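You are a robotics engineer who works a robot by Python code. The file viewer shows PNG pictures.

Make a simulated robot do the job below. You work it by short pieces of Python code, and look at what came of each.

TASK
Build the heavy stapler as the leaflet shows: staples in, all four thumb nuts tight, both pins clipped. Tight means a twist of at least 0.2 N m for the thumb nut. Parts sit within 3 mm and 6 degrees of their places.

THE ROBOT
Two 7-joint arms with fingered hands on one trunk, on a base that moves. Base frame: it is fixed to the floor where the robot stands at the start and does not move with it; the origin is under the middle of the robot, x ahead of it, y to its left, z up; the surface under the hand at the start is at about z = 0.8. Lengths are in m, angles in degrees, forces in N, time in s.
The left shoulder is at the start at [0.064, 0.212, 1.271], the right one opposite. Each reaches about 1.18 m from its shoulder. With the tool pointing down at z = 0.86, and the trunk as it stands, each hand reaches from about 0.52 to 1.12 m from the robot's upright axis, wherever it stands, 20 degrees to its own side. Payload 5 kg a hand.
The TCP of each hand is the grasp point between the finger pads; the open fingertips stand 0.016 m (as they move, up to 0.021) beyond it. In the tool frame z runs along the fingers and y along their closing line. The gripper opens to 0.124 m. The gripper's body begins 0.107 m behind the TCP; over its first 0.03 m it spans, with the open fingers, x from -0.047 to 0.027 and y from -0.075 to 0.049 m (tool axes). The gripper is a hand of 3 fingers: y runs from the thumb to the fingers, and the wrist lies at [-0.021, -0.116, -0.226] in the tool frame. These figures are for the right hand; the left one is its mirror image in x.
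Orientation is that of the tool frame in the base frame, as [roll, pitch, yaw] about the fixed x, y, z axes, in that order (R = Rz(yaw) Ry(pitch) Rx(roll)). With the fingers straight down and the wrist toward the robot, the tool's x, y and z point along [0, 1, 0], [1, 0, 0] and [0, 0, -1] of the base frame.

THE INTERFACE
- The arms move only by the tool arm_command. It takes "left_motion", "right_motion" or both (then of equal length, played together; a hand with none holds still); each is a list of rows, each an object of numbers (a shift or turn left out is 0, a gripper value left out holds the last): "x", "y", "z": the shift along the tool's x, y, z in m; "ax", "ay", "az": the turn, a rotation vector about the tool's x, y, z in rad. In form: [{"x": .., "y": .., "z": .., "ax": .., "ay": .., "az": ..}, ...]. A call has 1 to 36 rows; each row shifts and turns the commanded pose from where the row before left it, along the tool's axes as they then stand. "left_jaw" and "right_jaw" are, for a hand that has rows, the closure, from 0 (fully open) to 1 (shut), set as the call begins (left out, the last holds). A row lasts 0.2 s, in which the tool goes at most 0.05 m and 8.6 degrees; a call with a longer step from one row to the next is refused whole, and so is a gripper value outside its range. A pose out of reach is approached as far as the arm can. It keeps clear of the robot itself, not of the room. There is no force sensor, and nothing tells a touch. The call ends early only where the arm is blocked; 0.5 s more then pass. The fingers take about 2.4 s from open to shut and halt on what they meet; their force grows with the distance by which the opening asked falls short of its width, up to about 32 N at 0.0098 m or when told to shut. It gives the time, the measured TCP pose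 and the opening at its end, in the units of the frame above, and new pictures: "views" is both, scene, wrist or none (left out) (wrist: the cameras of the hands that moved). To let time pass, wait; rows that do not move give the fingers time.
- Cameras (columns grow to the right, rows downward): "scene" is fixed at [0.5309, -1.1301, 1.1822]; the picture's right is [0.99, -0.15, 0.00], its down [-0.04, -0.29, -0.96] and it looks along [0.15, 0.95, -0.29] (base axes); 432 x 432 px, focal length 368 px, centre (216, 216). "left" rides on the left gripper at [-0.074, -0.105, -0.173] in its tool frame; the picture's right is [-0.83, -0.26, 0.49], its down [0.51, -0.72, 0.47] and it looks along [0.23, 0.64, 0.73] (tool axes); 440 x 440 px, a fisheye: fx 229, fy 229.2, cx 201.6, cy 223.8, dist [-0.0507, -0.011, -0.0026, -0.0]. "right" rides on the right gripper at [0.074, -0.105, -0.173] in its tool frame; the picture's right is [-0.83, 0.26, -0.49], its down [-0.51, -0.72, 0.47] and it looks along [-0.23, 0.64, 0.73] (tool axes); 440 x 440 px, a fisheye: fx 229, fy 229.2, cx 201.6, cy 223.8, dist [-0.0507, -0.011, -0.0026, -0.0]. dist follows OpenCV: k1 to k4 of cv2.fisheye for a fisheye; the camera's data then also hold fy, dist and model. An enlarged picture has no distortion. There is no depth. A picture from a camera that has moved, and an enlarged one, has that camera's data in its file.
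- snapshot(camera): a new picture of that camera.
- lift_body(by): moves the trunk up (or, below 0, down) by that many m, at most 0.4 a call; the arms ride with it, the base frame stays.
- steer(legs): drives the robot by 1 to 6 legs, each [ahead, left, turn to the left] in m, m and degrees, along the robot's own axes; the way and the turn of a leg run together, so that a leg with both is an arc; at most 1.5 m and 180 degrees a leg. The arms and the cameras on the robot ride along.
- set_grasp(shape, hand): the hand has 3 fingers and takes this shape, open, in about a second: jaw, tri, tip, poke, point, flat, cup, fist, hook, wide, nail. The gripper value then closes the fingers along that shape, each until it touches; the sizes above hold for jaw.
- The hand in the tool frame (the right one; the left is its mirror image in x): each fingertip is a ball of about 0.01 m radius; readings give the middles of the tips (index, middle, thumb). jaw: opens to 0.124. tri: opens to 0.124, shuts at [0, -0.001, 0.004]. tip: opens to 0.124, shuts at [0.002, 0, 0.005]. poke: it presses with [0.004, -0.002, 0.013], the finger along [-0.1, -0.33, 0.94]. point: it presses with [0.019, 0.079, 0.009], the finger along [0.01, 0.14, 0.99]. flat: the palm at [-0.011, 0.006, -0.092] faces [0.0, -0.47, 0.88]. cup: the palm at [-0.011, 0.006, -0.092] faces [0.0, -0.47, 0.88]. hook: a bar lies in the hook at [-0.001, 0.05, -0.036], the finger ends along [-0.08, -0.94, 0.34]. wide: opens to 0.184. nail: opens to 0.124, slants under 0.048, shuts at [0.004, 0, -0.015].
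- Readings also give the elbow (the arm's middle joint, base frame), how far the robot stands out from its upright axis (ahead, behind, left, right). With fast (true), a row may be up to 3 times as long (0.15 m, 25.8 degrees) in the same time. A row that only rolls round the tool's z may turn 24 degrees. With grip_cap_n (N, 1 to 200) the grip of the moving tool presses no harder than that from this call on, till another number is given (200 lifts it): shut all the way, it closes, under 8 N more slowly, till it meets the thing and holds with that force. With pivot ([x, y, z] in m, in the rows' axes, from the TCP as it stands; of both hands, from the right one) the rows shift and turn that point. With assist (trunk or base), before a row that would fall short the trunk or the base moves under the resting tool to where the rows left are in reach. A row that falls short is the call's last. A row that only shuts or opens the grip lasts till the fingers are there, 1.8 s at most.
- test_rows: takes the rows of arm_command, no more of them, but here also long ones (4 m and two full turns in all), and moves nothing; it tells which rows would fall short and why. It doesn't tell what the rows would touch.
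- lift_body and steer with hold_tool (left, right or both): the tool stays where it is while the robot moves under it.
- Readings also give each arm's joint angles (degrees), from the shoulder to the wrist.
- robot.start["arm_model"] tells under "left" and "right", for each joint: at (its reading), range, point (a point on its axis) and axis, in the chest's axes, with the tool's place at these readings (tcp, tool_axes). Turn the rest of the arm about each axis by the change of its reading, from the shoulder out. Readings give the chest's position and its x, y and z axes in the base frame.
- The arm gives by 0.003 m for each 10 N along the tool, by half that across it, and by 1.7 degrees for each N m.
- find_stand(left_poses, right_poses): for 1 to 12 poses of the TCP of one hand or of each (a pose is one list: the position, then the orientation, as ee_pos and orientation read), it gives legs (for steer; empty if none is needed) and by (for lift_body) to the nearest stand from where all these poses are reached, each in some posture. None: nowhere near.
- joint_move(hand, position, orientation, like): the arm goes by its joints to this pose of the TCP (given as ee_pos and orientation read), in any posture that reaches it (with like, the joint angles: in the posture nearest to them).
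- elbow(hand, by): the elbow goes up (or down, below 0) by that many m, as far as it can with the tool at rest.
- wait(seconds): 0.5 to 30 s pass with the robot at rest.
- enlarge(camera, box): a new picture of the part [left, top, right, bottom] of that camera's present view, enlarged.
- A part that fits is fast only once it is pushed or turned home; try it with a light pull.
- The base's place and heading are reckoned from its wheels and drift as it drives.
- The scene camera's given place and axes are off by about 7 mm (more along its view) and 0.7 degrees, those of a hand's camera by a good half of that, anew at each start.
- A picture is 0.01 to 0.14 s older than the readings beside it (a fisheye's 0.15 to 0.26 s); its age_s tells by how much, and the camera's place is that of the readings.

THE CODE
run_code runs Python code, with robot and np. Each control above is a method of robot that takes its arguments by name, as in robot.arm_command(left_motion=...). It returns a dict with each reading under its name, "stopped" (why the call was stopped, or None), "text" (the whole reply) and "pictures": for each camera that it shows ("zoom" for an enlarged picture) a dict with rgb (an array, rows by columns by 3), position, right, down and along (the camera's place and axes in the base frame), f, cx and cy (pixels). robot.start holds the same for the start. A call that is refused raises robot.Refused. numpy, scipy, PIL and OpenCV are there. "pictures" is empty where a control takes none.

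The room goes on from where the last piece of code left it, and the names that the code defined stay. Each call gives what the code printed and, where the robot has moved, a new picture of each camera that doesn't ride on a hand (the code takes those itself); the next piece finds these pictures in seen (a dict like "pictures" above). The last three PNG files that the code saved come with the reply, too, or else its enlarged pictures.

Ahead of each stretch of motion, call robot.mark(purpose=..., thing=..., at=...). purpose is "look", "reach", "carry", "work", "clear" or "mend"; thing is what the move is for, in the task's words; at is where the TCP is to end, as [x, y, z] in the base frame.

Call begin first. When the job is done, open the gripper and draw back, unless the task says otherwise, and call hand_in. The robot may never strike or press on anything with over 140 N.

Request:
begin()

```text
The code runs in /workdir/runs/start0.
t: 0.0
left_ee_pos: [0.6272, 0.1791, 1.0366]
left_orientation: [-179.9, 0.0, 90.0]
left_gripper_width: 0.1238
left_shape: jaw
left_fingertips: [[-0.0089, 0.0707, 0.0036], [0.0165, 0.0722, 0.0051], [0.0002, -0.0717, 0.0015]]
left_joint angles: [60.9, 35.5, -25.3, 131.1, 33.7, -110.0, 43.3]
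left_elbow: [0.3274, 0.4778, 0.9698]
right_ee_pos: [0.5098, -0.3191, 1.0196]
right_orientation: [-179.9, 0.0, 90.0]
right_gripper_width: 0.1236
right_shape: jaw
right_fingertips: [[0.0088, 0.0713, 0.0044], [-0.0161, 0.0716, 0.0048], [-0.0004, -0.0726, 0.0017]]
right_joint angles: [31.9, 50.0, 5.4, 143.8, 46.5, -101.5, 36.5]
right_elbow: [0.1379, -0.5814, 0.9716]
trunk travel left (down, up): [-0.463, 0.101]
robot x, y, heading: [0.0013, -0.0018, -0.0]
stands out: [0.723, 0.26, 0.567, 0.677]
chest position: [0.0465, 0.0001, 1.2788]
chest axes: [[0.9108, 0.0, -0.4128], [0.0, 1.0, 0.0], [0.4128, 0.0, 0.9108]]
at 0 s; pictures: scene
```

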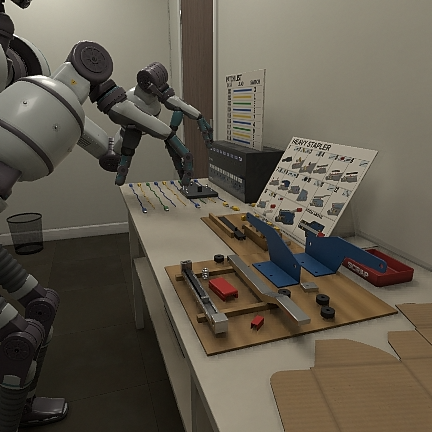

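```python
from PIL import Image
import cv2, json
print(robot.start.keys())
print(robot.start['arm_model'])
def save(p,name,scale=1):
    im=Image.fromarray(np.asarray(p['rgb']).astype(np.uint8))
    if scale!=1: im=im.resize((int(im.width*scale),int(im.height*scale)),Image.LANCZOS)
    im.save(name)
l=robot.snapshot(camera='left'); r=robot.snapshot(camera='right')
print(l.keys(), l['pictures']['left'].keys())
save(l['pictures']['left'],'l.png',2); save(r['pictures']['right'],'r.png',2)
z=robot.enlarge(camera='scene',box=[250,125,390,265])
print({k:v for k,v in z['pictures']['zoom'].items() if k!='rgb'}, z['pictures']['zoom']['rgb'].shape)
save(z['pictures']['zoom'],'z.png',2)
```

```text
dict_keys(['stopped', 'text', 't', 'left_ee_pos', 'left_orientation', 'left_gripper_width', 'left_shape', 'left_fingertips', 'left_joint angles', 'left_elbow', 'right_ee_pos', 'right_orientation', 'right_gripper_width', 'right_shape', 'right_fingertips', 'right_joint angles', 'right_elbow', 'trunk travel left (down, up)', 'robot x, y, heading', 'stands out', 'chest position', 'chest axes', 'pictures', 'arm_model'])
{'left': {'at': [60.92, 35.45, -25.35, 131.08, 33.67, -110.05, 43.29], 'range': [[-66.0, 170.0], [-23.0, 147.0], [-147.0, 147.0], [2.0, 144.0], [-164.0, 164.0], [-115.0, 115.0], [-172.0, 172.0]], 'point': [[0.02, 0.1279, 0.0], [0.02, 0.2117, 0.0], [0.1222, 0.295, -0.0568], [0.3841, 0.4767, -0.1654], [0.4227, 0.3932, -0.0523], [0.4308, 0.1998, 0.1773], [0.4791, 0.1998, 0.1509]], 'axis': [[0.0, -1.0, 0.0], [0.4861, 0.0, 0.8739], [-0.7119, -0.58, 0.3959], [0.25, -0.7362, -0.629], [-0.027, 0.644, -0.7645], [-0.3285, -0.728, -0.6017], [-0.8777, -0.0001, 0.4792]], 'slides': [False, False, False, False, False, False, False], 'tcp': [0.6293, 0.1784, 0.0196], 'tool_axes': [[-0.0002, 1.0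, -0.0002], [0.9109, 0.0003, 0.4125], [0.4125, -0.0001, -0.9109]]}, 'right': {'at': [31.85, 50.03, 5.4, 143.81, 46.54, -101.5, 36.51], 'range': [[-66.0, 170.0], [-23.0, 147.0], [-147.0, 147.0], [2.0, 144.0], [-164.0, 164.0], [-115.0, 115.0], [-172.0, 172.0]], 'point': [[0.02, -0.128, 0.0], [0.02, -0.2117, 0.0], [0.0686, -0.3217, -0.0783], [0.2112, -0.5805, -0.24], [0.2705, -0.5162, -0.1234], [0.3315, -0.3412, 0.1129], [0.3797, -0.3411, 0.0865]], 'axis': [[0.0, -1.0, 0.0], [-0.8494, 0.0, -0.5278], [0.339, -0.7664, -0.5457], [-0.4826, -0.6395, 0.5984], [0.2032, 0.5828, 0.7868], [0.2863, -0.8038, 0.5215], [0.8771, 0.0008, -0.4804]], 'slides': [False, False, False, False, False, False, False], 'tcp': [0.5298, -0.3196, -0.045], 'tool_axes': [[-0.0006, 1.0, 0.0004], [0.9115, 0.0004, 0.4114], [0.4114, 0.0007, -0.9115]]}}
dict_keys(['stopped', 'text', 'taken', 'pictures']) dict_keys(['position', 'right', 'down', 'along', 'f', 'cx', 'cy', 'fy', 'dist', 'model', 'age_s', 'rgb'])
{'position': array([ 0.5309, -1.1301,  1.1822]), 'right': array([ 0.9883, -0.1528,  0.    ]), 'down': array([-0.0445, -0.2876, -0.9567]), 'along': array([ 0.1462,  0.9455, -0.291 ]), 'f': 1135.3, 'cx': -104.9, 'cy': 280.8, 'age_s': 0.048} (432, 432, 3)
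at 0 s; pictures: l.png, r.png, z.png
```

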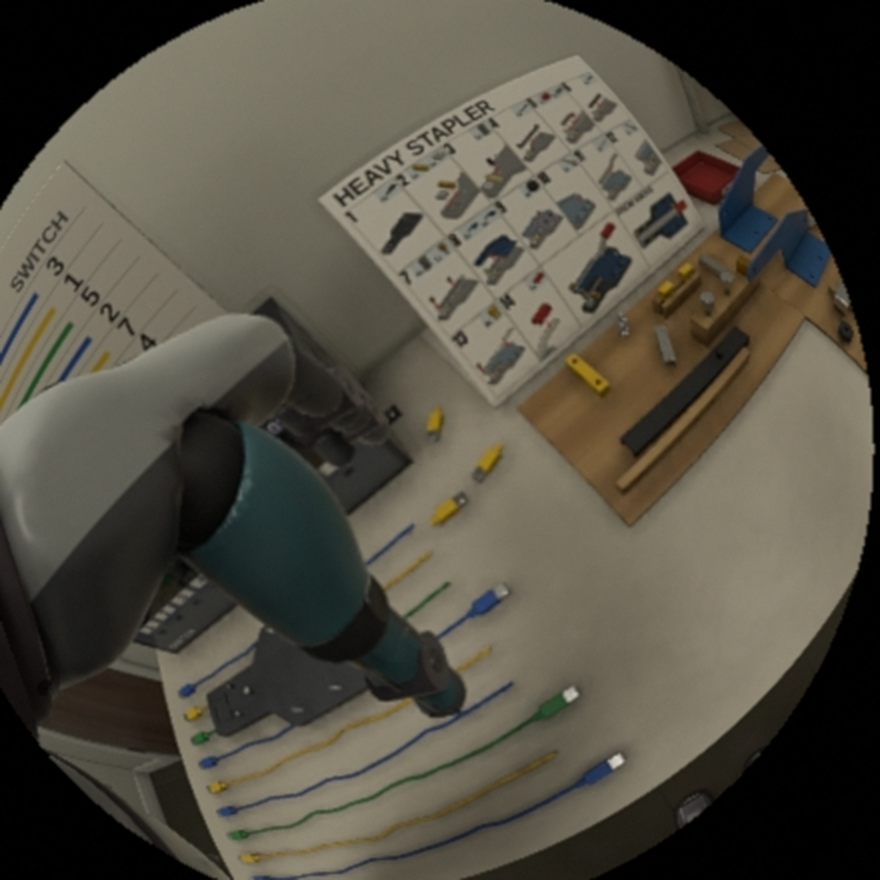

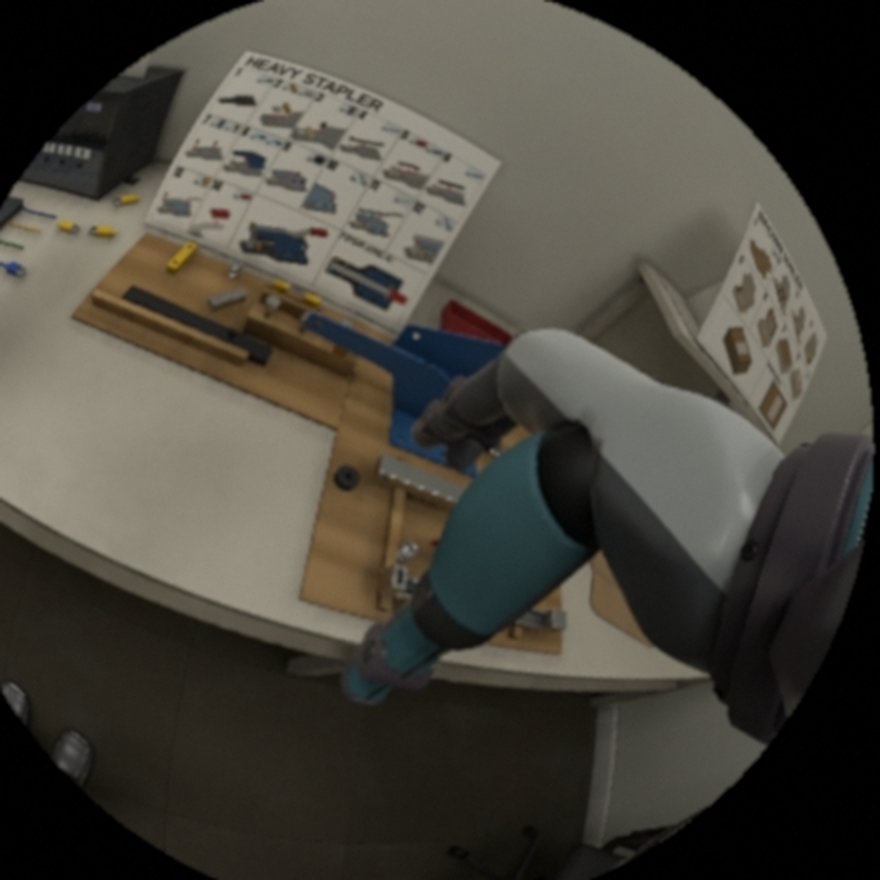

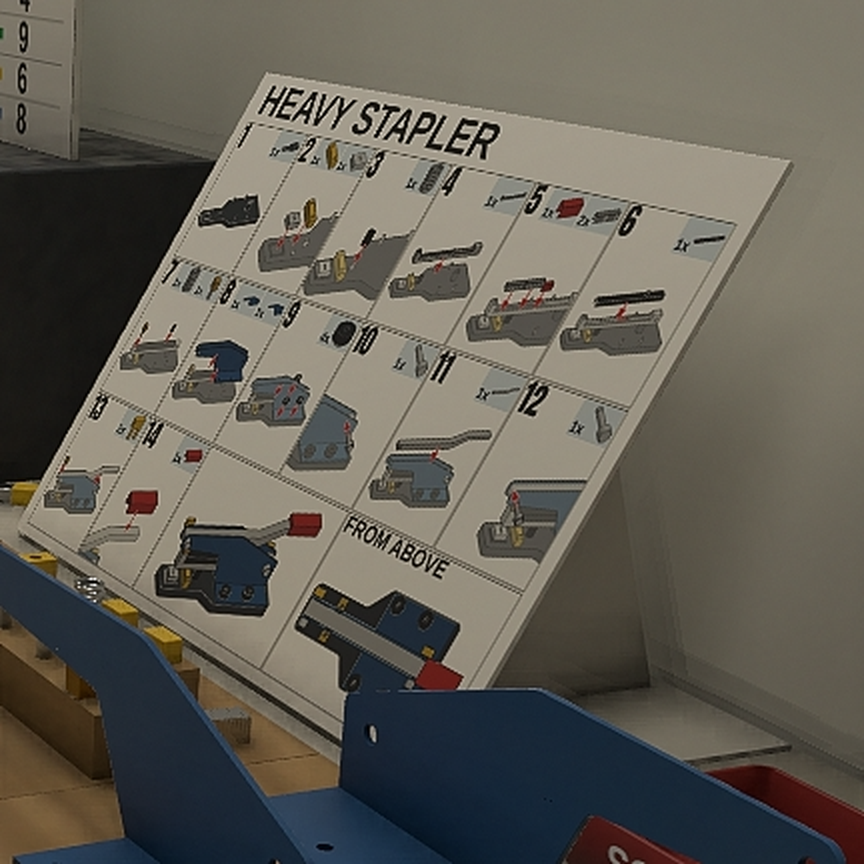

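```python
def zoom(cam,box,name=None,scale=2):
    z=robot.enlarge(camera=cam,box=[int(b) for b in box])['pictures']['zoom']
    if name: save(z,name,scale)
    return z
zl=zoom('left',[150,20,360,230],'a.png',2)
zr=zoom('right',[65,10,255,200],'b.png',2)
print({k:v for k,v in zl.items() if k!='rgb'}, zl['rgb'].shape)
zs=zoom('scene',[150,170,420,440-8],'c.png',2)
```

```text
{'position': array([0.5228, 0.1055, 1.2115]), 'right': array([-0.2621, -0.8303, -0.4918]), 'down': array([-0.7221,  0.5069, -0.4708]), 'along': array([ 0.6402,  0.2317, -0.7324]), 'f': 175.4, 'cx': 63.5, 'cy': 376.1, 'age_s': 0.217} (440, 440, 3)
at 0 s; pictures: a.png, b.png, c.png
```

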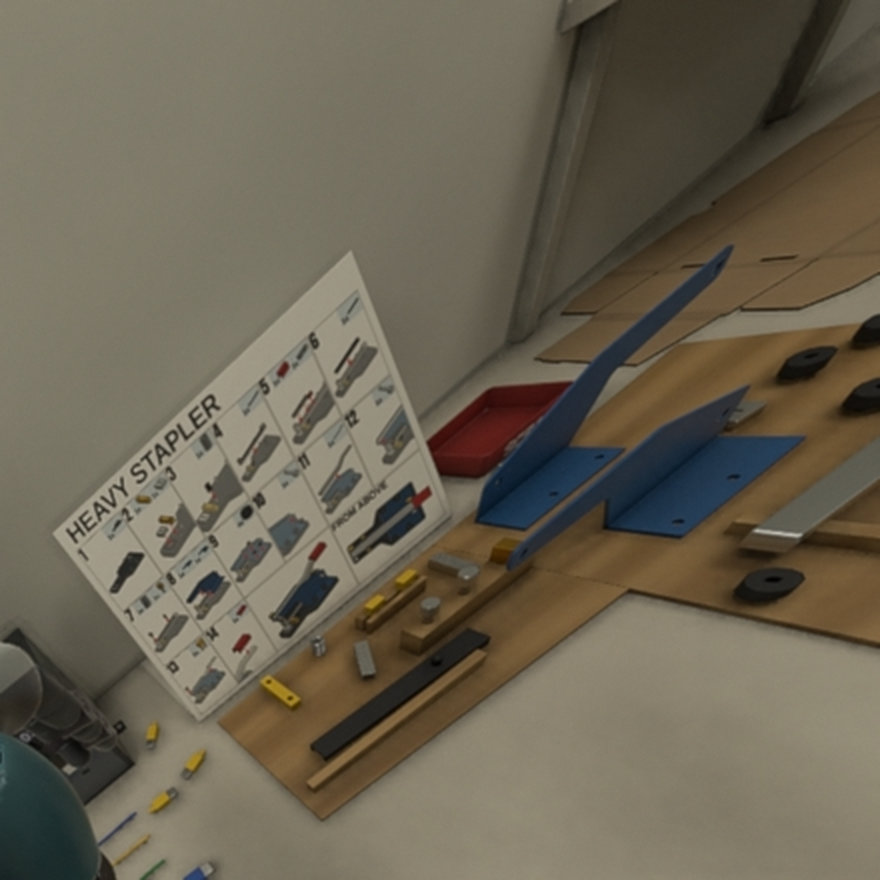

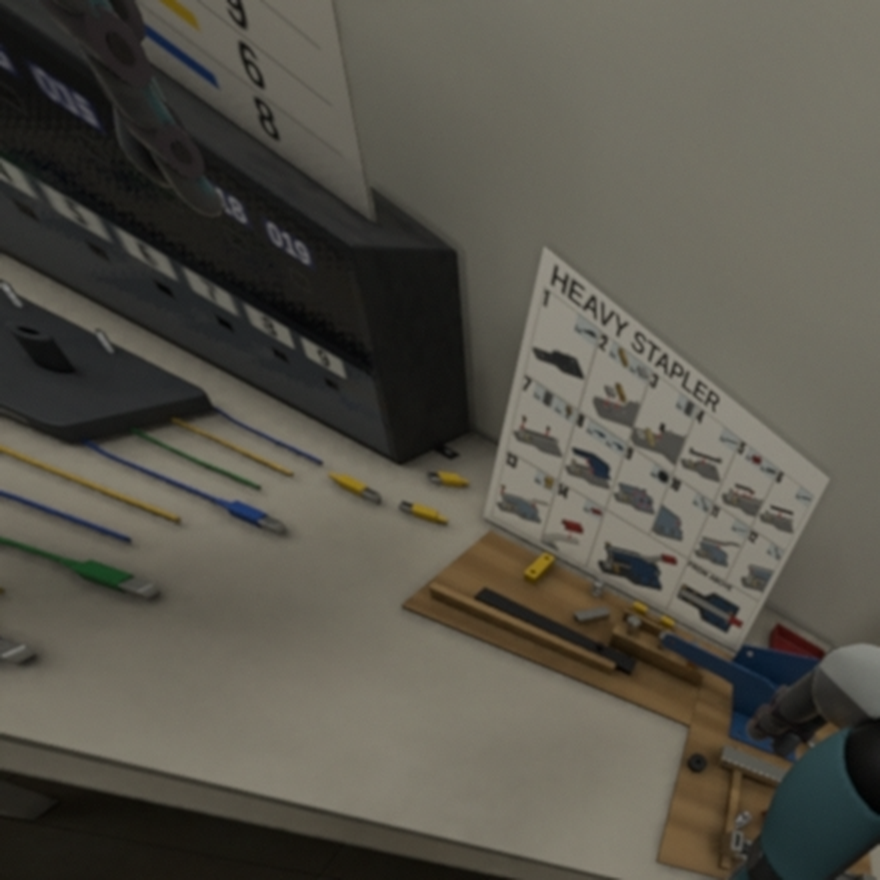

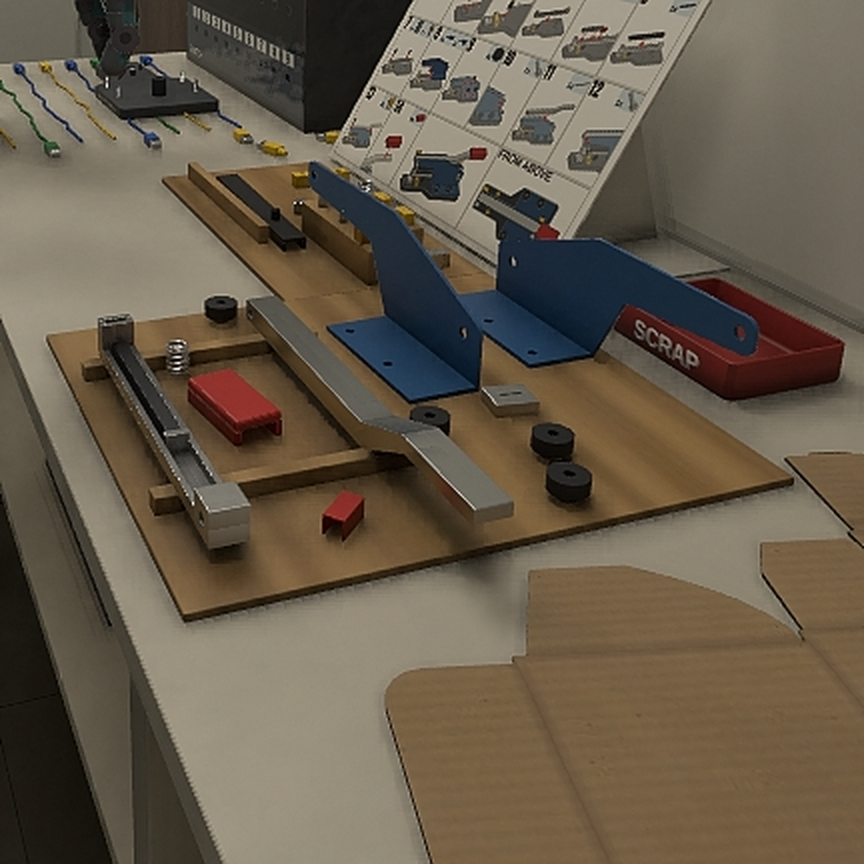

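```python
def P(z,X):
    X=np.atleast_2d(np.asarray(X,float)); d=X-np.asarray(z['position'])
    x=d@np.asarray(z['right']); y=d@np.asarray(z['down']); w=d@np.asarray(z['along'])
    if 'dist' in z and z.get('dist') is not None and z.get('model','').startswith('fish'):
        r=np.hypot(x,y); th=np.arctan2(r,w); k=z['dist']
        td=th*(1+k[0]*th**2+k[1]*th**4+k[2]*th**6+k[3]*th**8)
        s=td/np.maximum(r,1e-12)
        return np.c_[z['f']*x*s+z['cx'], z.get('fy',z['f'])*y*s+z['cy']]
    w=np.where(w>1e-6,w,1e-6)
    return np.c_[z['f']*x/w+z['cx'], z['f']*y/w+z['cy']]
def ray(z,u,v):
    x=(u-z['cx'])/z['f']; y=(v-z['cy'])/z.get('fy',z['f'])
    if 'dist' in z and z.get('dist') is not None:
        td=np.hypot(x,y); k=z['dist']; th=td
        for _ in range(20):
            th=td/(1+k[0]*th**2+k[1]*th**4+k[2]*th**6+k[3]*th**8)
        s=np.sin(th)/max(td,1e-12); d=np.array([x*s,y*s,np.cos(th)])
    else: d=np.array([x,y,1.])
    d=d[0]*np.asarray(z['right'])+d[1]*np.asarray(z['down'])+d[2]*np.asarray(z['along'])
    return np.asarray(z['position'],float), d/np.linalg.norm(d)
def onz(z,u,v,h):
    o,d=ray(z,u,v); return o+d*(h-o[2])/d[2]
def tri(*rs):
    A=np.zeros((3,3));b=np.zeros(3)
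    for o,d in rs:
        M=np.eye(3)-np.outer(d,d);A+=M;b+=M@o
    X=np.linalg.solve(A,b)
    return X,[round(float(np.linalg.norm(np.cross(X-o,d))),4) for o,d in rs]
np.set_printoptions(precision=4,suppress=True,linewidth=160)
print(l['pictures']['left']['model'])
S0=robot.snapshot(camera='scene')['pictures']['scene']
L0=l['pictures']['left'];R0=r['pictures']['right']
zs=z['pictures']['zoom']
# leaflet corners
c={'tl':((268,72),(320,200),(246,50)),'tr':((793,160),(580,57),(501,163)),'bl':((20,535),(497,405),(145,226))}
C={}
for k,(a,b,cc) in c.items():
    X,e=tri(ray(zs,a[0]/2,a[1]/2),ray(L0,b[0]/2,b[1]/2),ray(R0,cc[0]/2,cc[1]/2)); print(k,X,e); C[k]=X
tiles=[]
for x0 in range(250,385,55):
    for y0 in range(130,255,55):
        tiles.append(zoom('scene',[x0,y0,x0+66,y0+66]))
def mosaic(tiles,O,U,V,W,H):
    uu,vv=np.meshgrid((np.arange(W)+.5)/W,(np.arange(H)+.5)/H)
    X=O+uu.reshape(-1,1)*U+vv.reshape(-1,1)*V
    out=np.zeros((H,W,3),np.float32); wt=np.zeros((H,W),np.float32)
    for t in tiles:
        p=P(t,X).astype(np.float32).reshape(H,W,2); h,w=t['rgb'].shape[:2]
        m=np.minimum(np.minimum(p[...,0],w-1-p[...,0]),np.minimum(p[...,1],h-1-p[...,1]))
        m=np.clip(m,0,None)**2
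        im=cv2.remap(np.asarray(t['rgb']).astype(np.float32),p[...,0]-.5,p[...,1]-.5,cv2.INTER_CUBIC,borderMode=cv2.BORDER_REPLICATE)
        out+=im*m[...,None]; wt+=m
    return np.clip(out/np.maximum(wt,1e-6)[...,None],0,255).astype(np.uint8)
U=C['tr']-C['tl'];V=C['bl']-C['tl'];print(np.linalg.norm(U),np.linalg.norm(V))
im=mosaic(tiles,C['tl']-.02*U-.02*V,U*1.04,V*1.04,1900,1400)
Image.fromarray(im).save('leaf.png')
```

```text
fisheye
tl [1.0067 0.1401 1.0666] [0.0056, 0.0043, 0.009]
tr [ 1.0756 -0.2766  1.0665] [0.0041, 0.0054, 0.0085]
bl [0.8571 0.1063 0.8038] [0.0076, 0.005, 0.0111]
0.4223112869871477 0.30428694544996254
at 0 s; pictures: leaf.png
```

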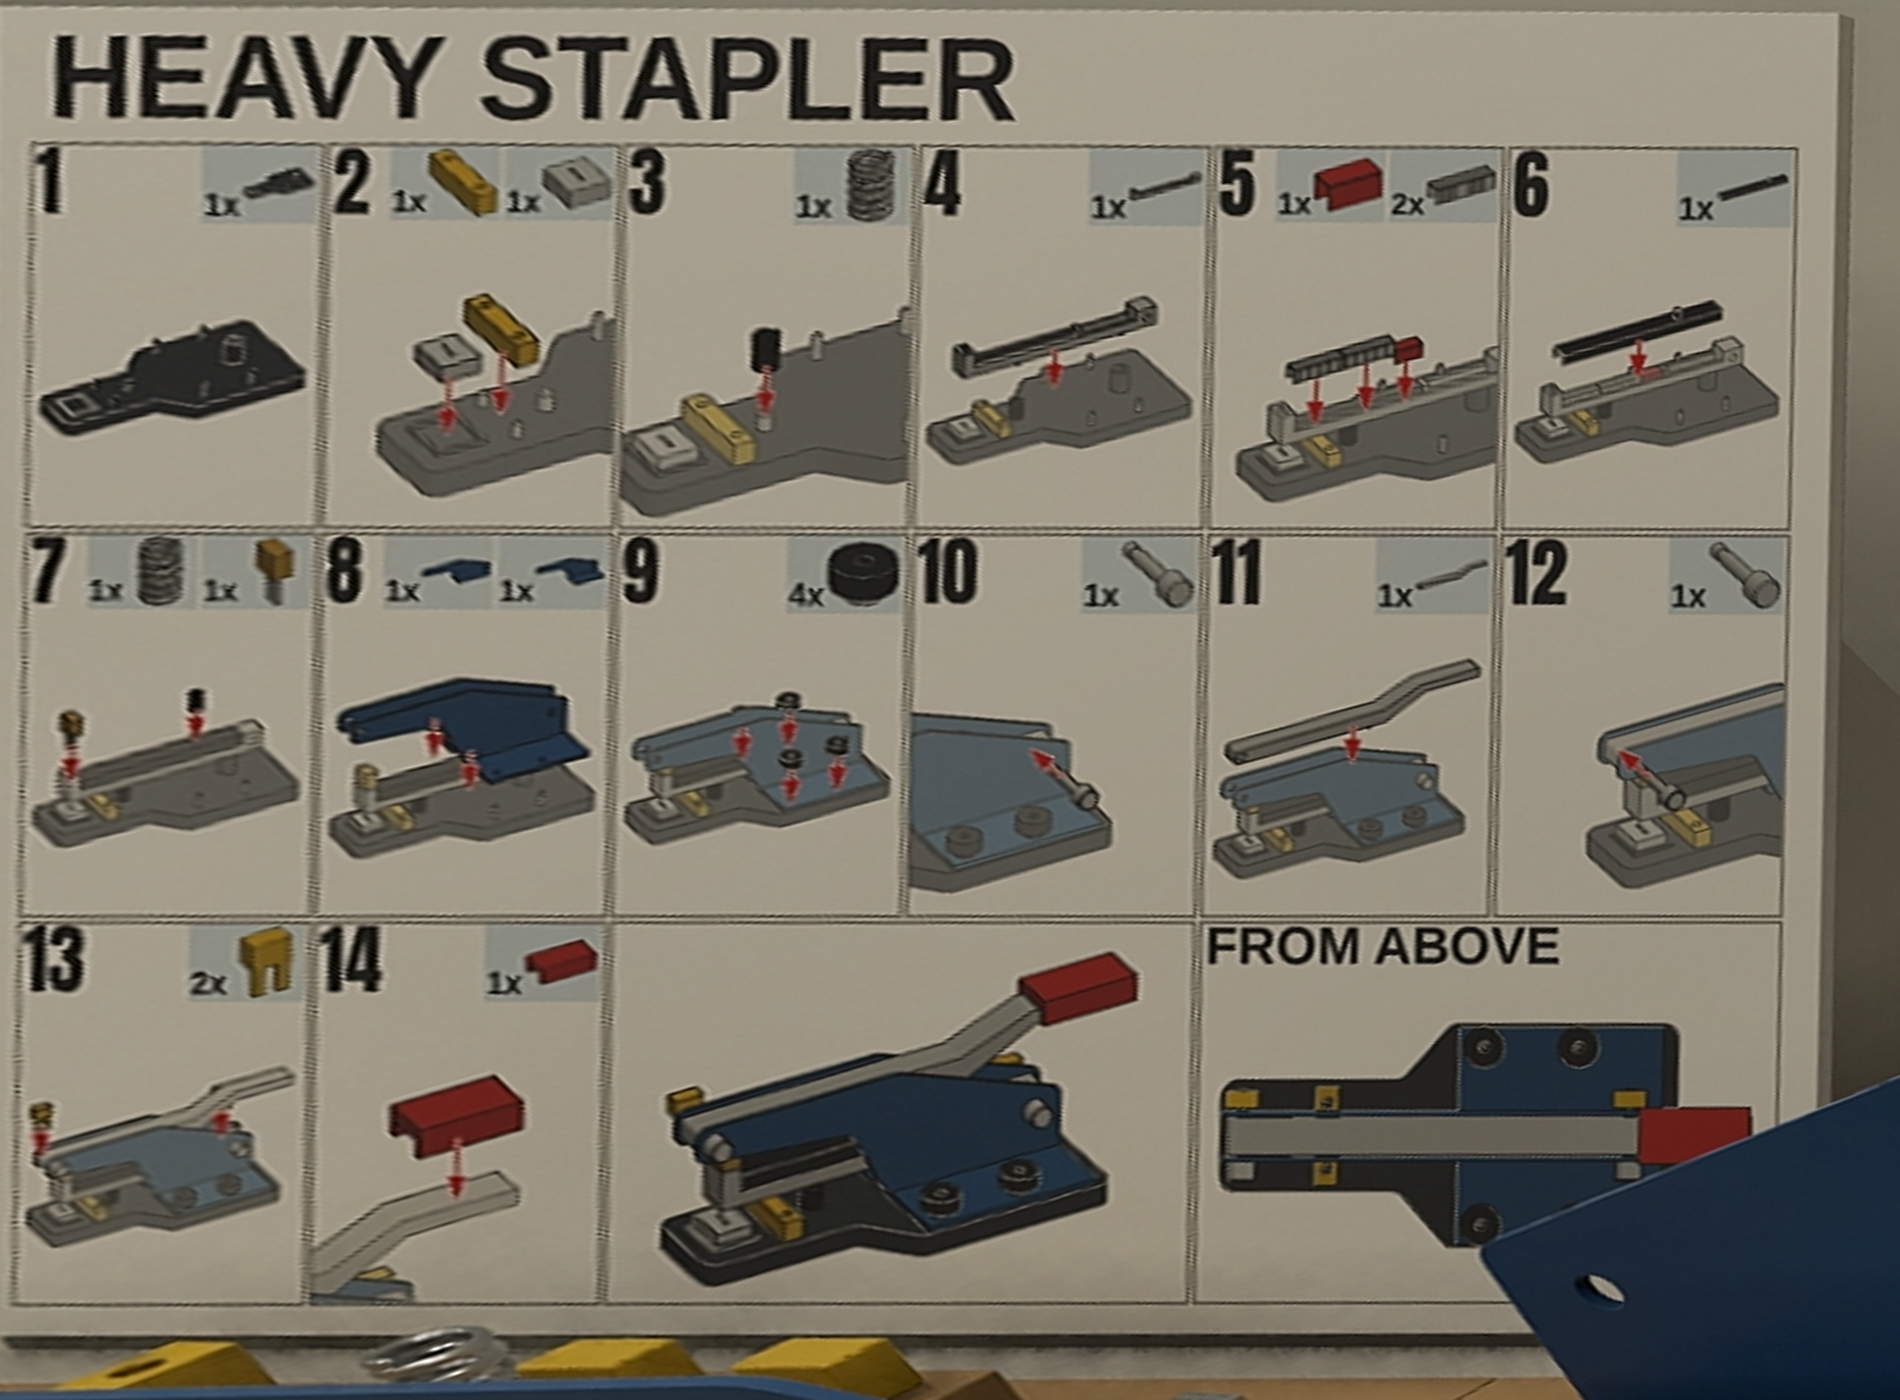

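```python
import time
def cover(cam,base,pts,size=40,step=30):
    p=P(base,pts); x0,y0=p.min(0); x1,y1=p.max(0)
    T=[];seen_=set()
    for q in p:
        i,j=int(q[0]//step),int(q[1]//step)
        if (i,j) in seen_: continue
        seen_.add((i,j))
        a=i*step-(size-step)//2;b=j*step-(size-step)//2
        H,W=base['rgb'].shape[:2]
        if a<0 or b<0 or a+size>W or b+size>H: continue
        try: T.append(zoom(cam,[a,b,a+size,b+size]))
        except Exception as e: print('skip',a,b,str(e)[:80])
    return T
def grid(O,U,V,n=30):
    uu,vv=np.meshgrid(np.linspace(0,1,n),np.linspace(0,1,n)); return O+uu.reshape(-1,1)*U+vv.reshape(-1,1)*V
t0=time.time()
TL=cover('left',L0,grid(C['tl'],U,V),size=60,step=48)
print(len(TL),time.time()-t0,[round(t['f']) for t in TL])
im=mosaic(TL,C['tl']-.04*U-.04*V,U*1.08,V*1.08,1900,1400)
Image.fromarray(im).save('leaf2.png')
```

```text
14 9.412442207336426 [1192, 804, 856, 709, 1243, 501, 1098, 1520, 867, 1392, 307, 478, 1070, 1498]
at 0 s; pictures: leaf2.png
```

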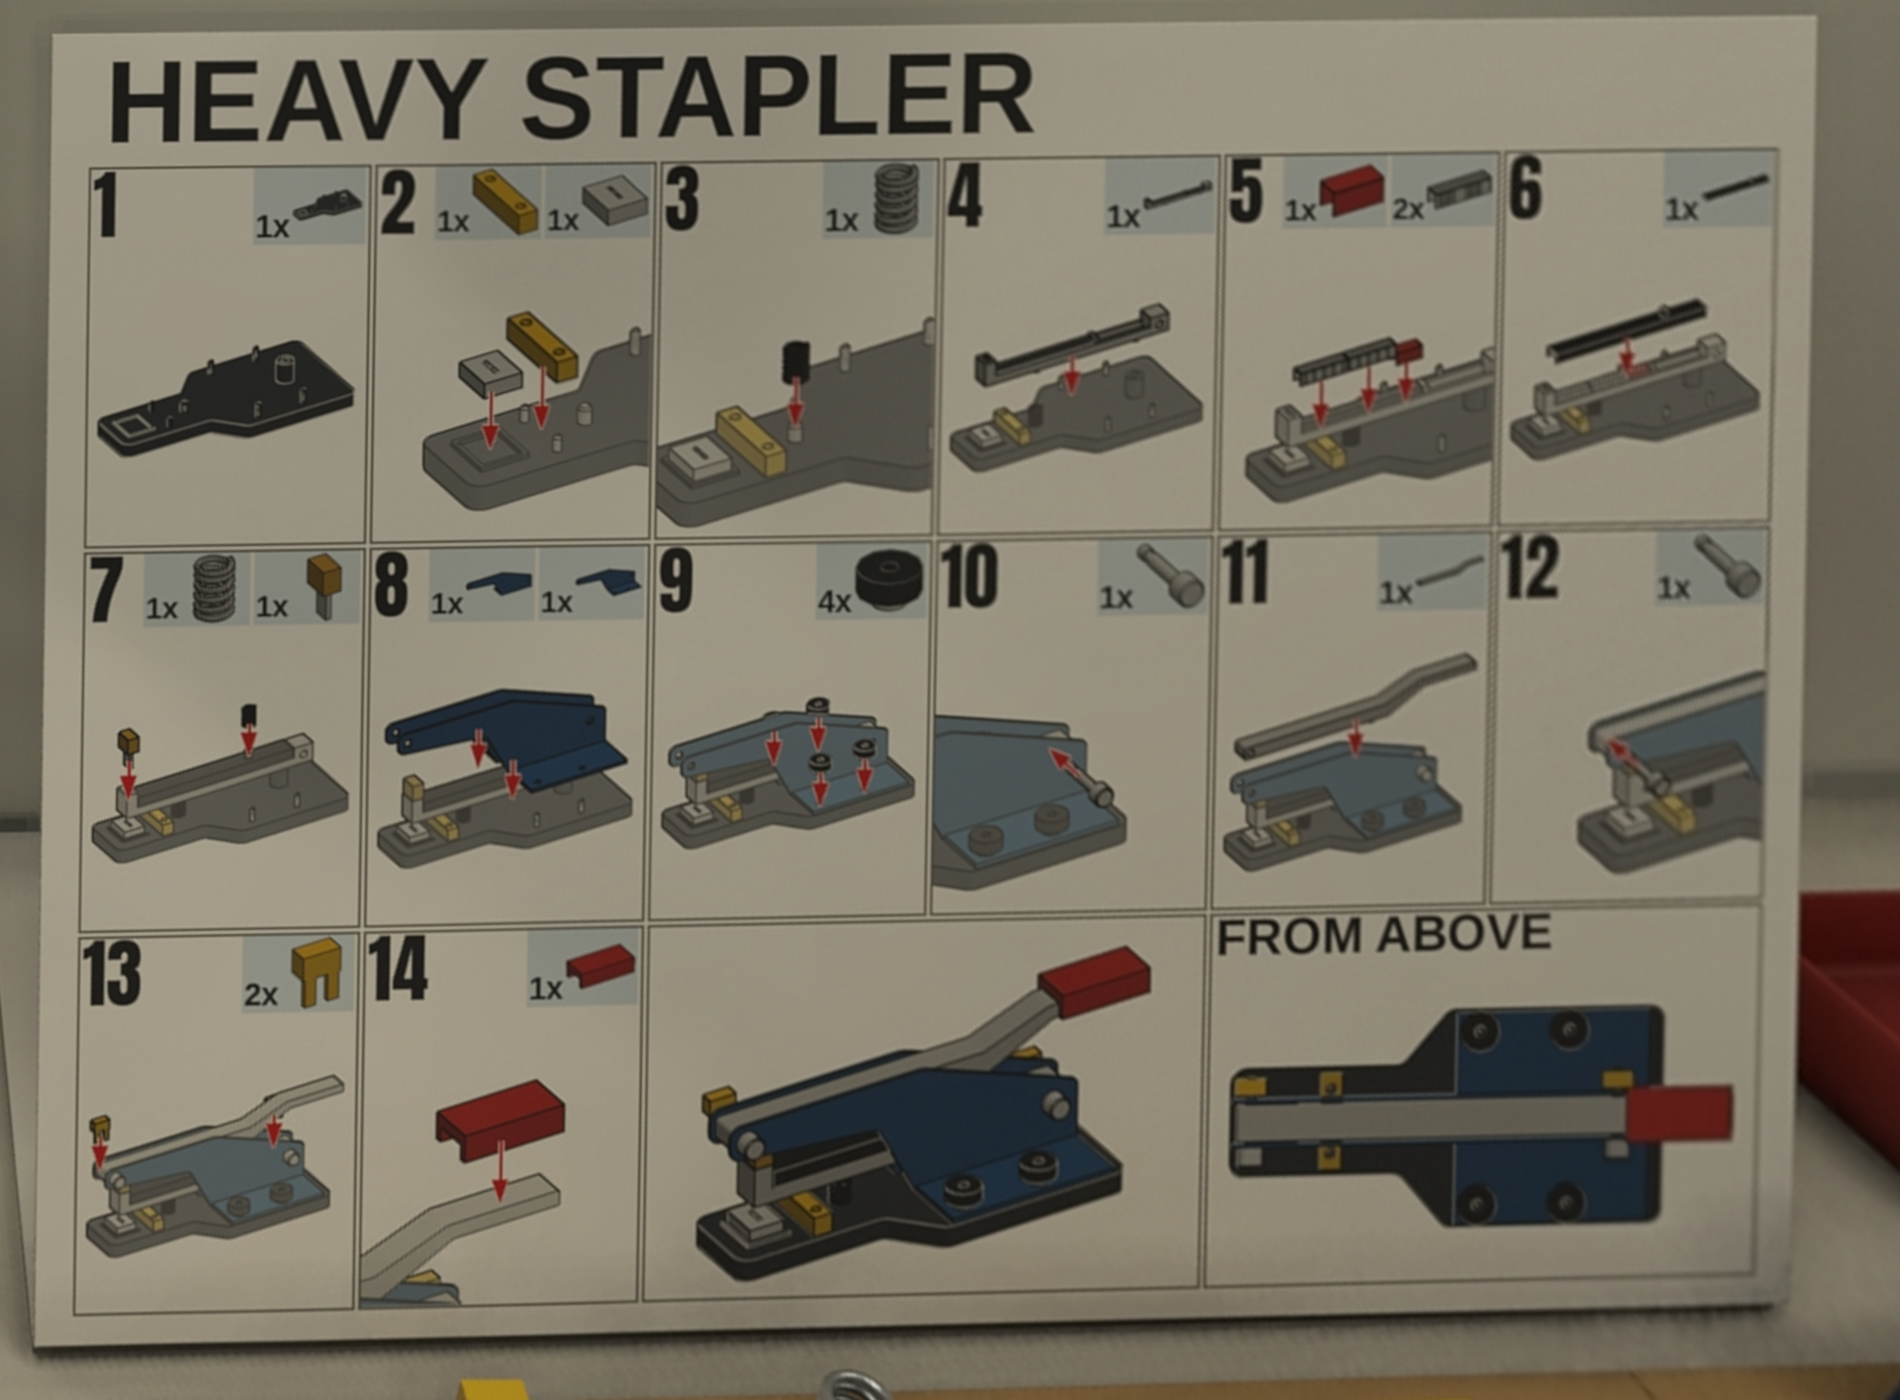

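```python
from PIL import ImageDraw
def ortho(tiles,x0,x1,y0,y1,h,res=0.0005,name=None,gridstep=0.05,pts=None):
    # picture: up=+x, right=-y
    W=int(round((y1-y0)/res));H=int(round((x1-x0)/res))
    im=mosaic(tiles,np.array([x1,y1,h]),np.array([0,y0-y1,0]),np.array([x0-x1,0,0]),W,H)
    I=Image.fromarray(im);d=ImageDraw.Draw(I)
    if gridstep:
        for x in np.arange(np.ceil(x0/gridstep)*gridstep,x1,gridstep):
            v=(x1-x)/res; d.line([(0,v),(12,v)],fill=(255,255,0)); d.text((14,v-5),'%.3f'%x,fill=(255,255,0))
            for y in np.arange(np.ceil(y0/gridstep)*gridstep,y1,gridstep):
                u=(y1-y)/res; d.line([(u-3,v),(u+3,v)],fill=(0,255,255)); d.line([(u,v-3),(u,v+3)],fill=(0,255,255))
        for y in np.arange(np.ceil(y0/gridstep)*gridstep,y1,gridstep):
            u=(y1-y)/res; d.line([(u,0),(u,12)],fill=(255,255,0)); d.text((u-14,14),'%.3f'%y,fill=(255,255,0))
    if pts is not None:
        for p in pts:
            u=(y1-p[1])/res;v=(x1-p[0])/res; d.ellipse([u-3,v-3,u+3,v+3],outline=(255,0,255))
    if name: I.save(name)
    return I
G=grid(np.array([0.42,-0.62,0.81]),np.array([0.55,0,0]),np.array([0,1.35,0]),80)
TS=cover('scene',S0,G,size=66,step=54)
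TR=cover('right',R0,G,size=56,step=44)
TL2=cover('left',L0,G,size=56,step=44)
print(len(TS),len(TR),len(TL2))
ortho(TS,0.42,0.97,-0.62,0.73,0.805,0.0007,'os.png');ortho(TR,0.42,0.97,-0.62,0.73,0.805,0.0007,'or.png');ortho(TL2,0.42,0.97,-0.62,0.73,0.805,0.0007,'ol.png')
```

```text
21 38 45
at 0 s; pictures: os.png, or.png, ol.png
```

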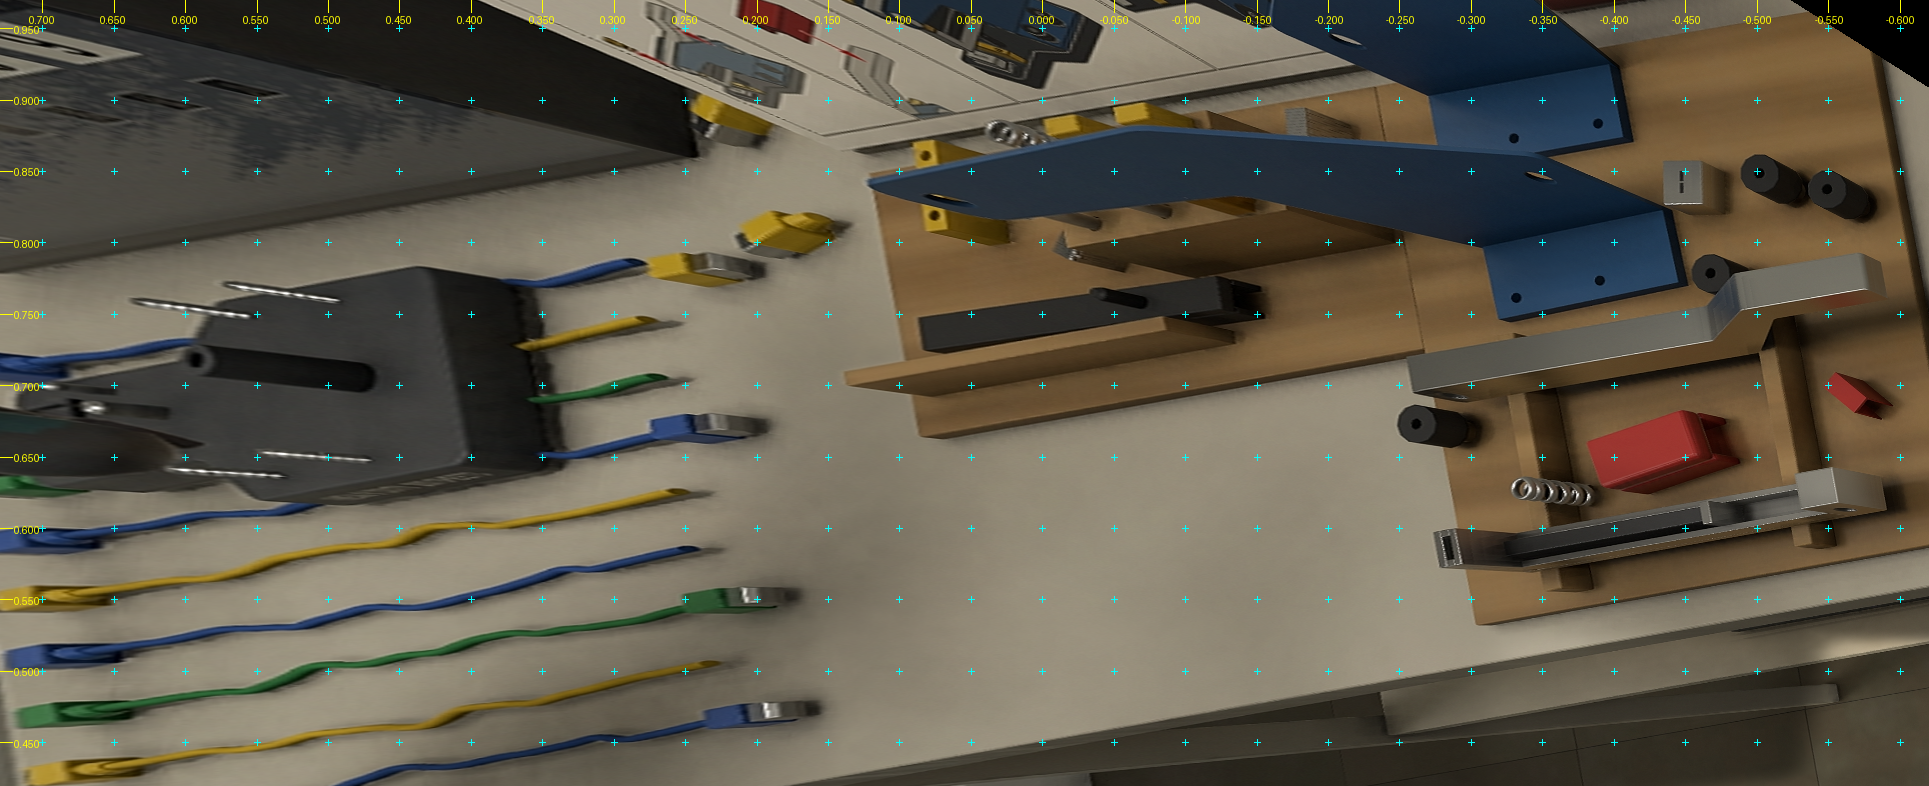

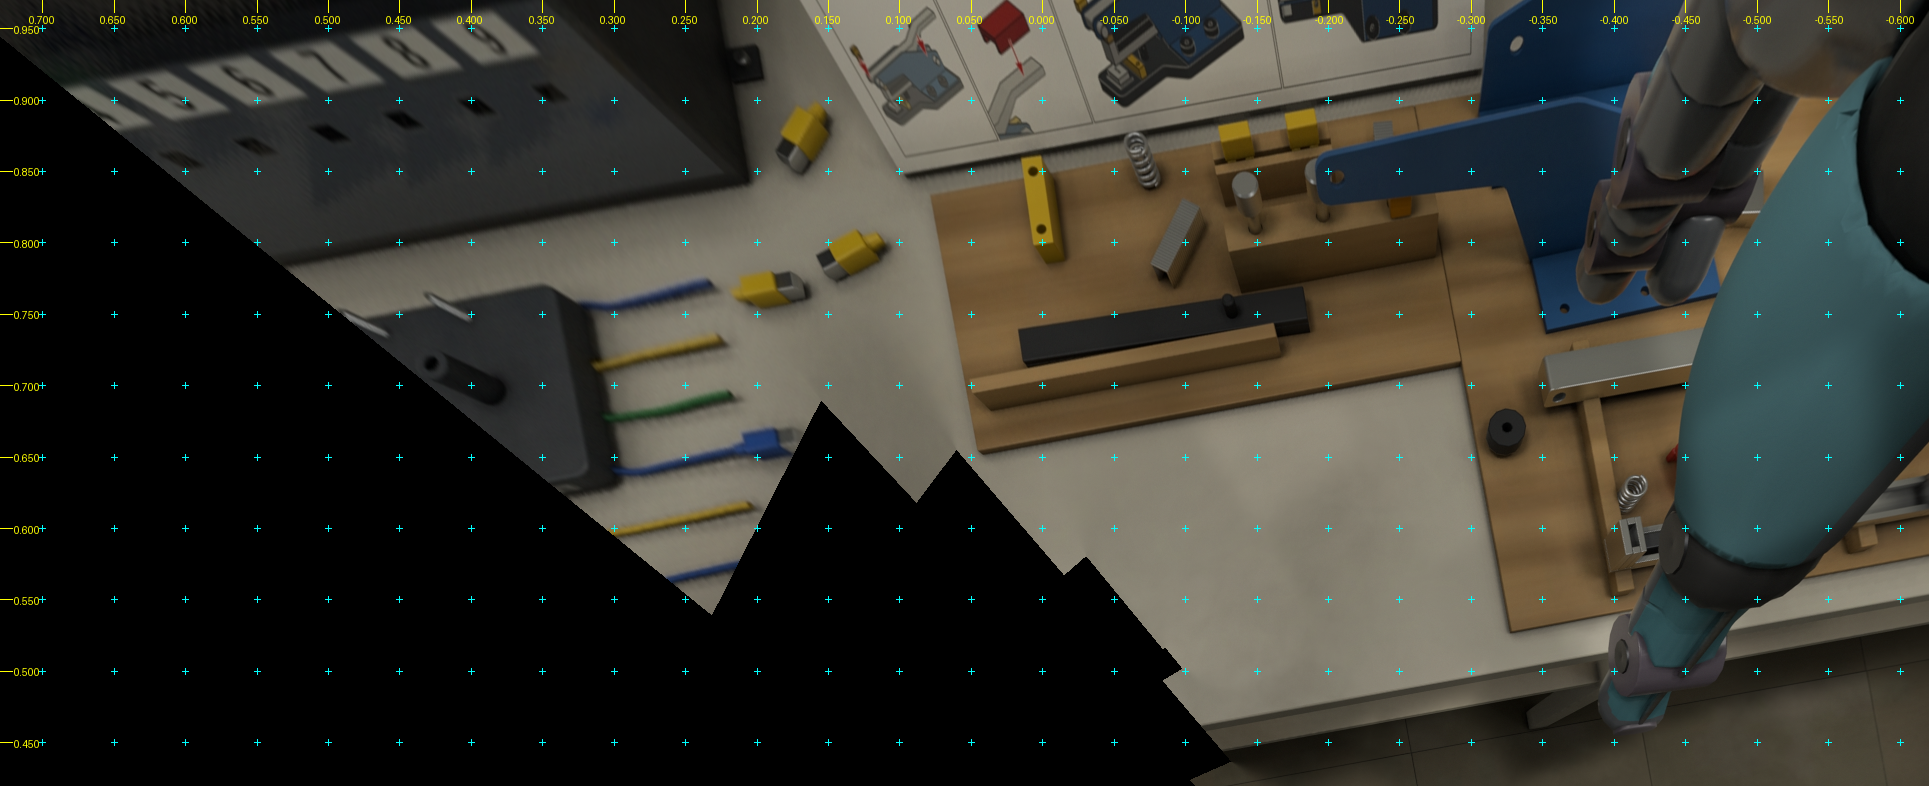

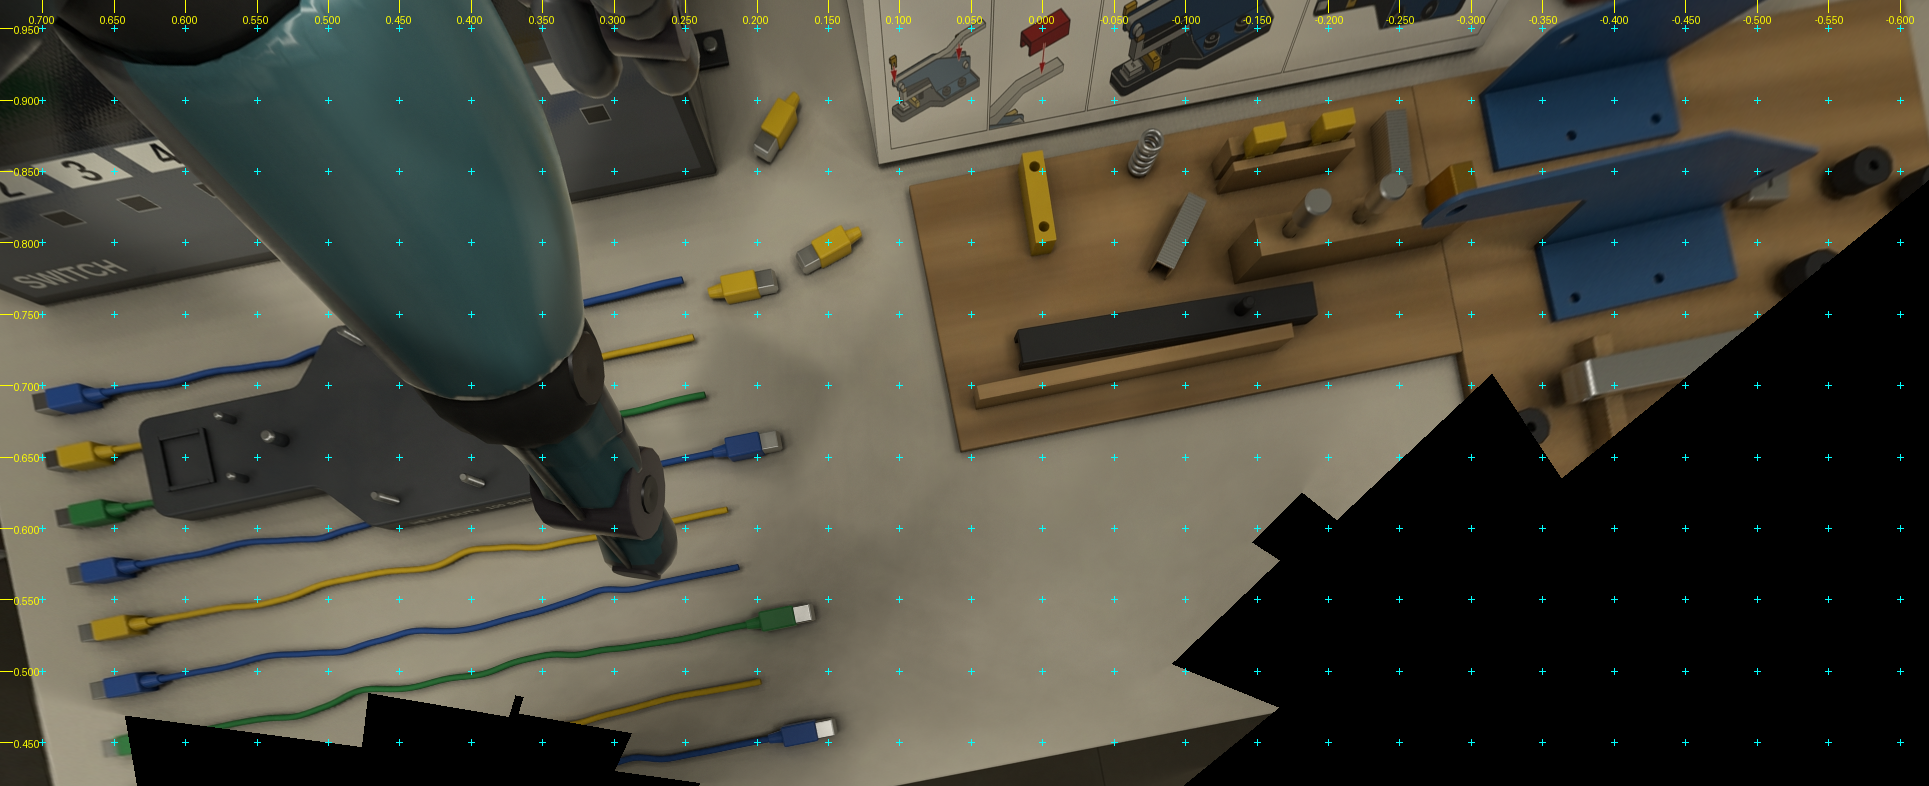

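```python
def view(cam,X,half,name=None,base=None,out=900,up=np.array([0,0,1.]),tiles=None):
    """virtual pinhole view of camera centred on X, half-width 'half' m"""
    if base is None: base=robot.snapshot(camera=cam)['pictures'][cam]
    o=np.asarray(base['position'],float); X=np.asarray(X,float); a=X-o; D=np.linalg.norm(a); a=a/D
    rgt=np.cross(a,up); rgt/=np.linalg.norm(rgt); dn=np.cross(a,rgt)
    O=X-half*rgt-half*dn;U=2*half*rgt;V=2*half*dn
    if tiles is None:
        p=P(base,grid(O,U,V,12)); lo=p.min(0)-2;hi=p.max(0)+2
        H,W=base['rgb'].shape[:2]; lo=np.clip(lo,0,W);hi=np.clip(hi,0,W)
        size=66 if cam=='scene' else 52
        if (hi-lo).max()<=size: size=max(int(np.ceil((hi-lo).max()))+1,24)
        n=np.maximum(np.ceil((hi-lo-size)/(size-10)).astype(int)+1,1)
        tiles=[]
        for cx in (np.linspace(lo[0]+size/2,hi[0]-size/2,n[0]) if n[0]>1 else [(lo[0]+hi[0])/2]):
            for cy in (np.linspace(lo[1]+size/2,hi[1]-size/2,n[1]) if n[1]>1 else [(lo[1]+hi[1])/2]):
                a0=int(np.clip(round(cx-size/2),0,W-size));b0=int(np.clip(round(cy-size/2),0,H-size))
                try: tiles.append(zoom(cam,[a0,b0,a0+size,b0+size]))
                except Exception as e: print('skip',a0,b0,str(e)[:60])
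    im=mosaic(tiles,O,U,V,out,out)
    v=dict(rgb=im,position=o,right=rgt,down=dn,along=a,f=out/2/half*D,cx=out/2,cy=out/2,cam=cam,tiles=tiles,base=base)
    if name: Image.fromarray(im).save(name)
    return v
def gam(im,g=0.6):
    return (255*(np.asarray(im)/255.)**g).astype(np.uint8)
v1=view('scene',[0.68,0.43,0.82],0.11); Image.fromarray(gam(v1['rgb'])).save('a.png')
v2=view('left',[0.66,0.5,0.81],0.13); Image.fromarray(gam(v2['rgb'])).save('b.png')
v3=view('right',[0.68,0.43,0.82],0.16); Image.fromarray(gam(v3['rgb'])).save('c.png')
```

```text
at 0 s; pictures: a.png, b.png, c.png
```

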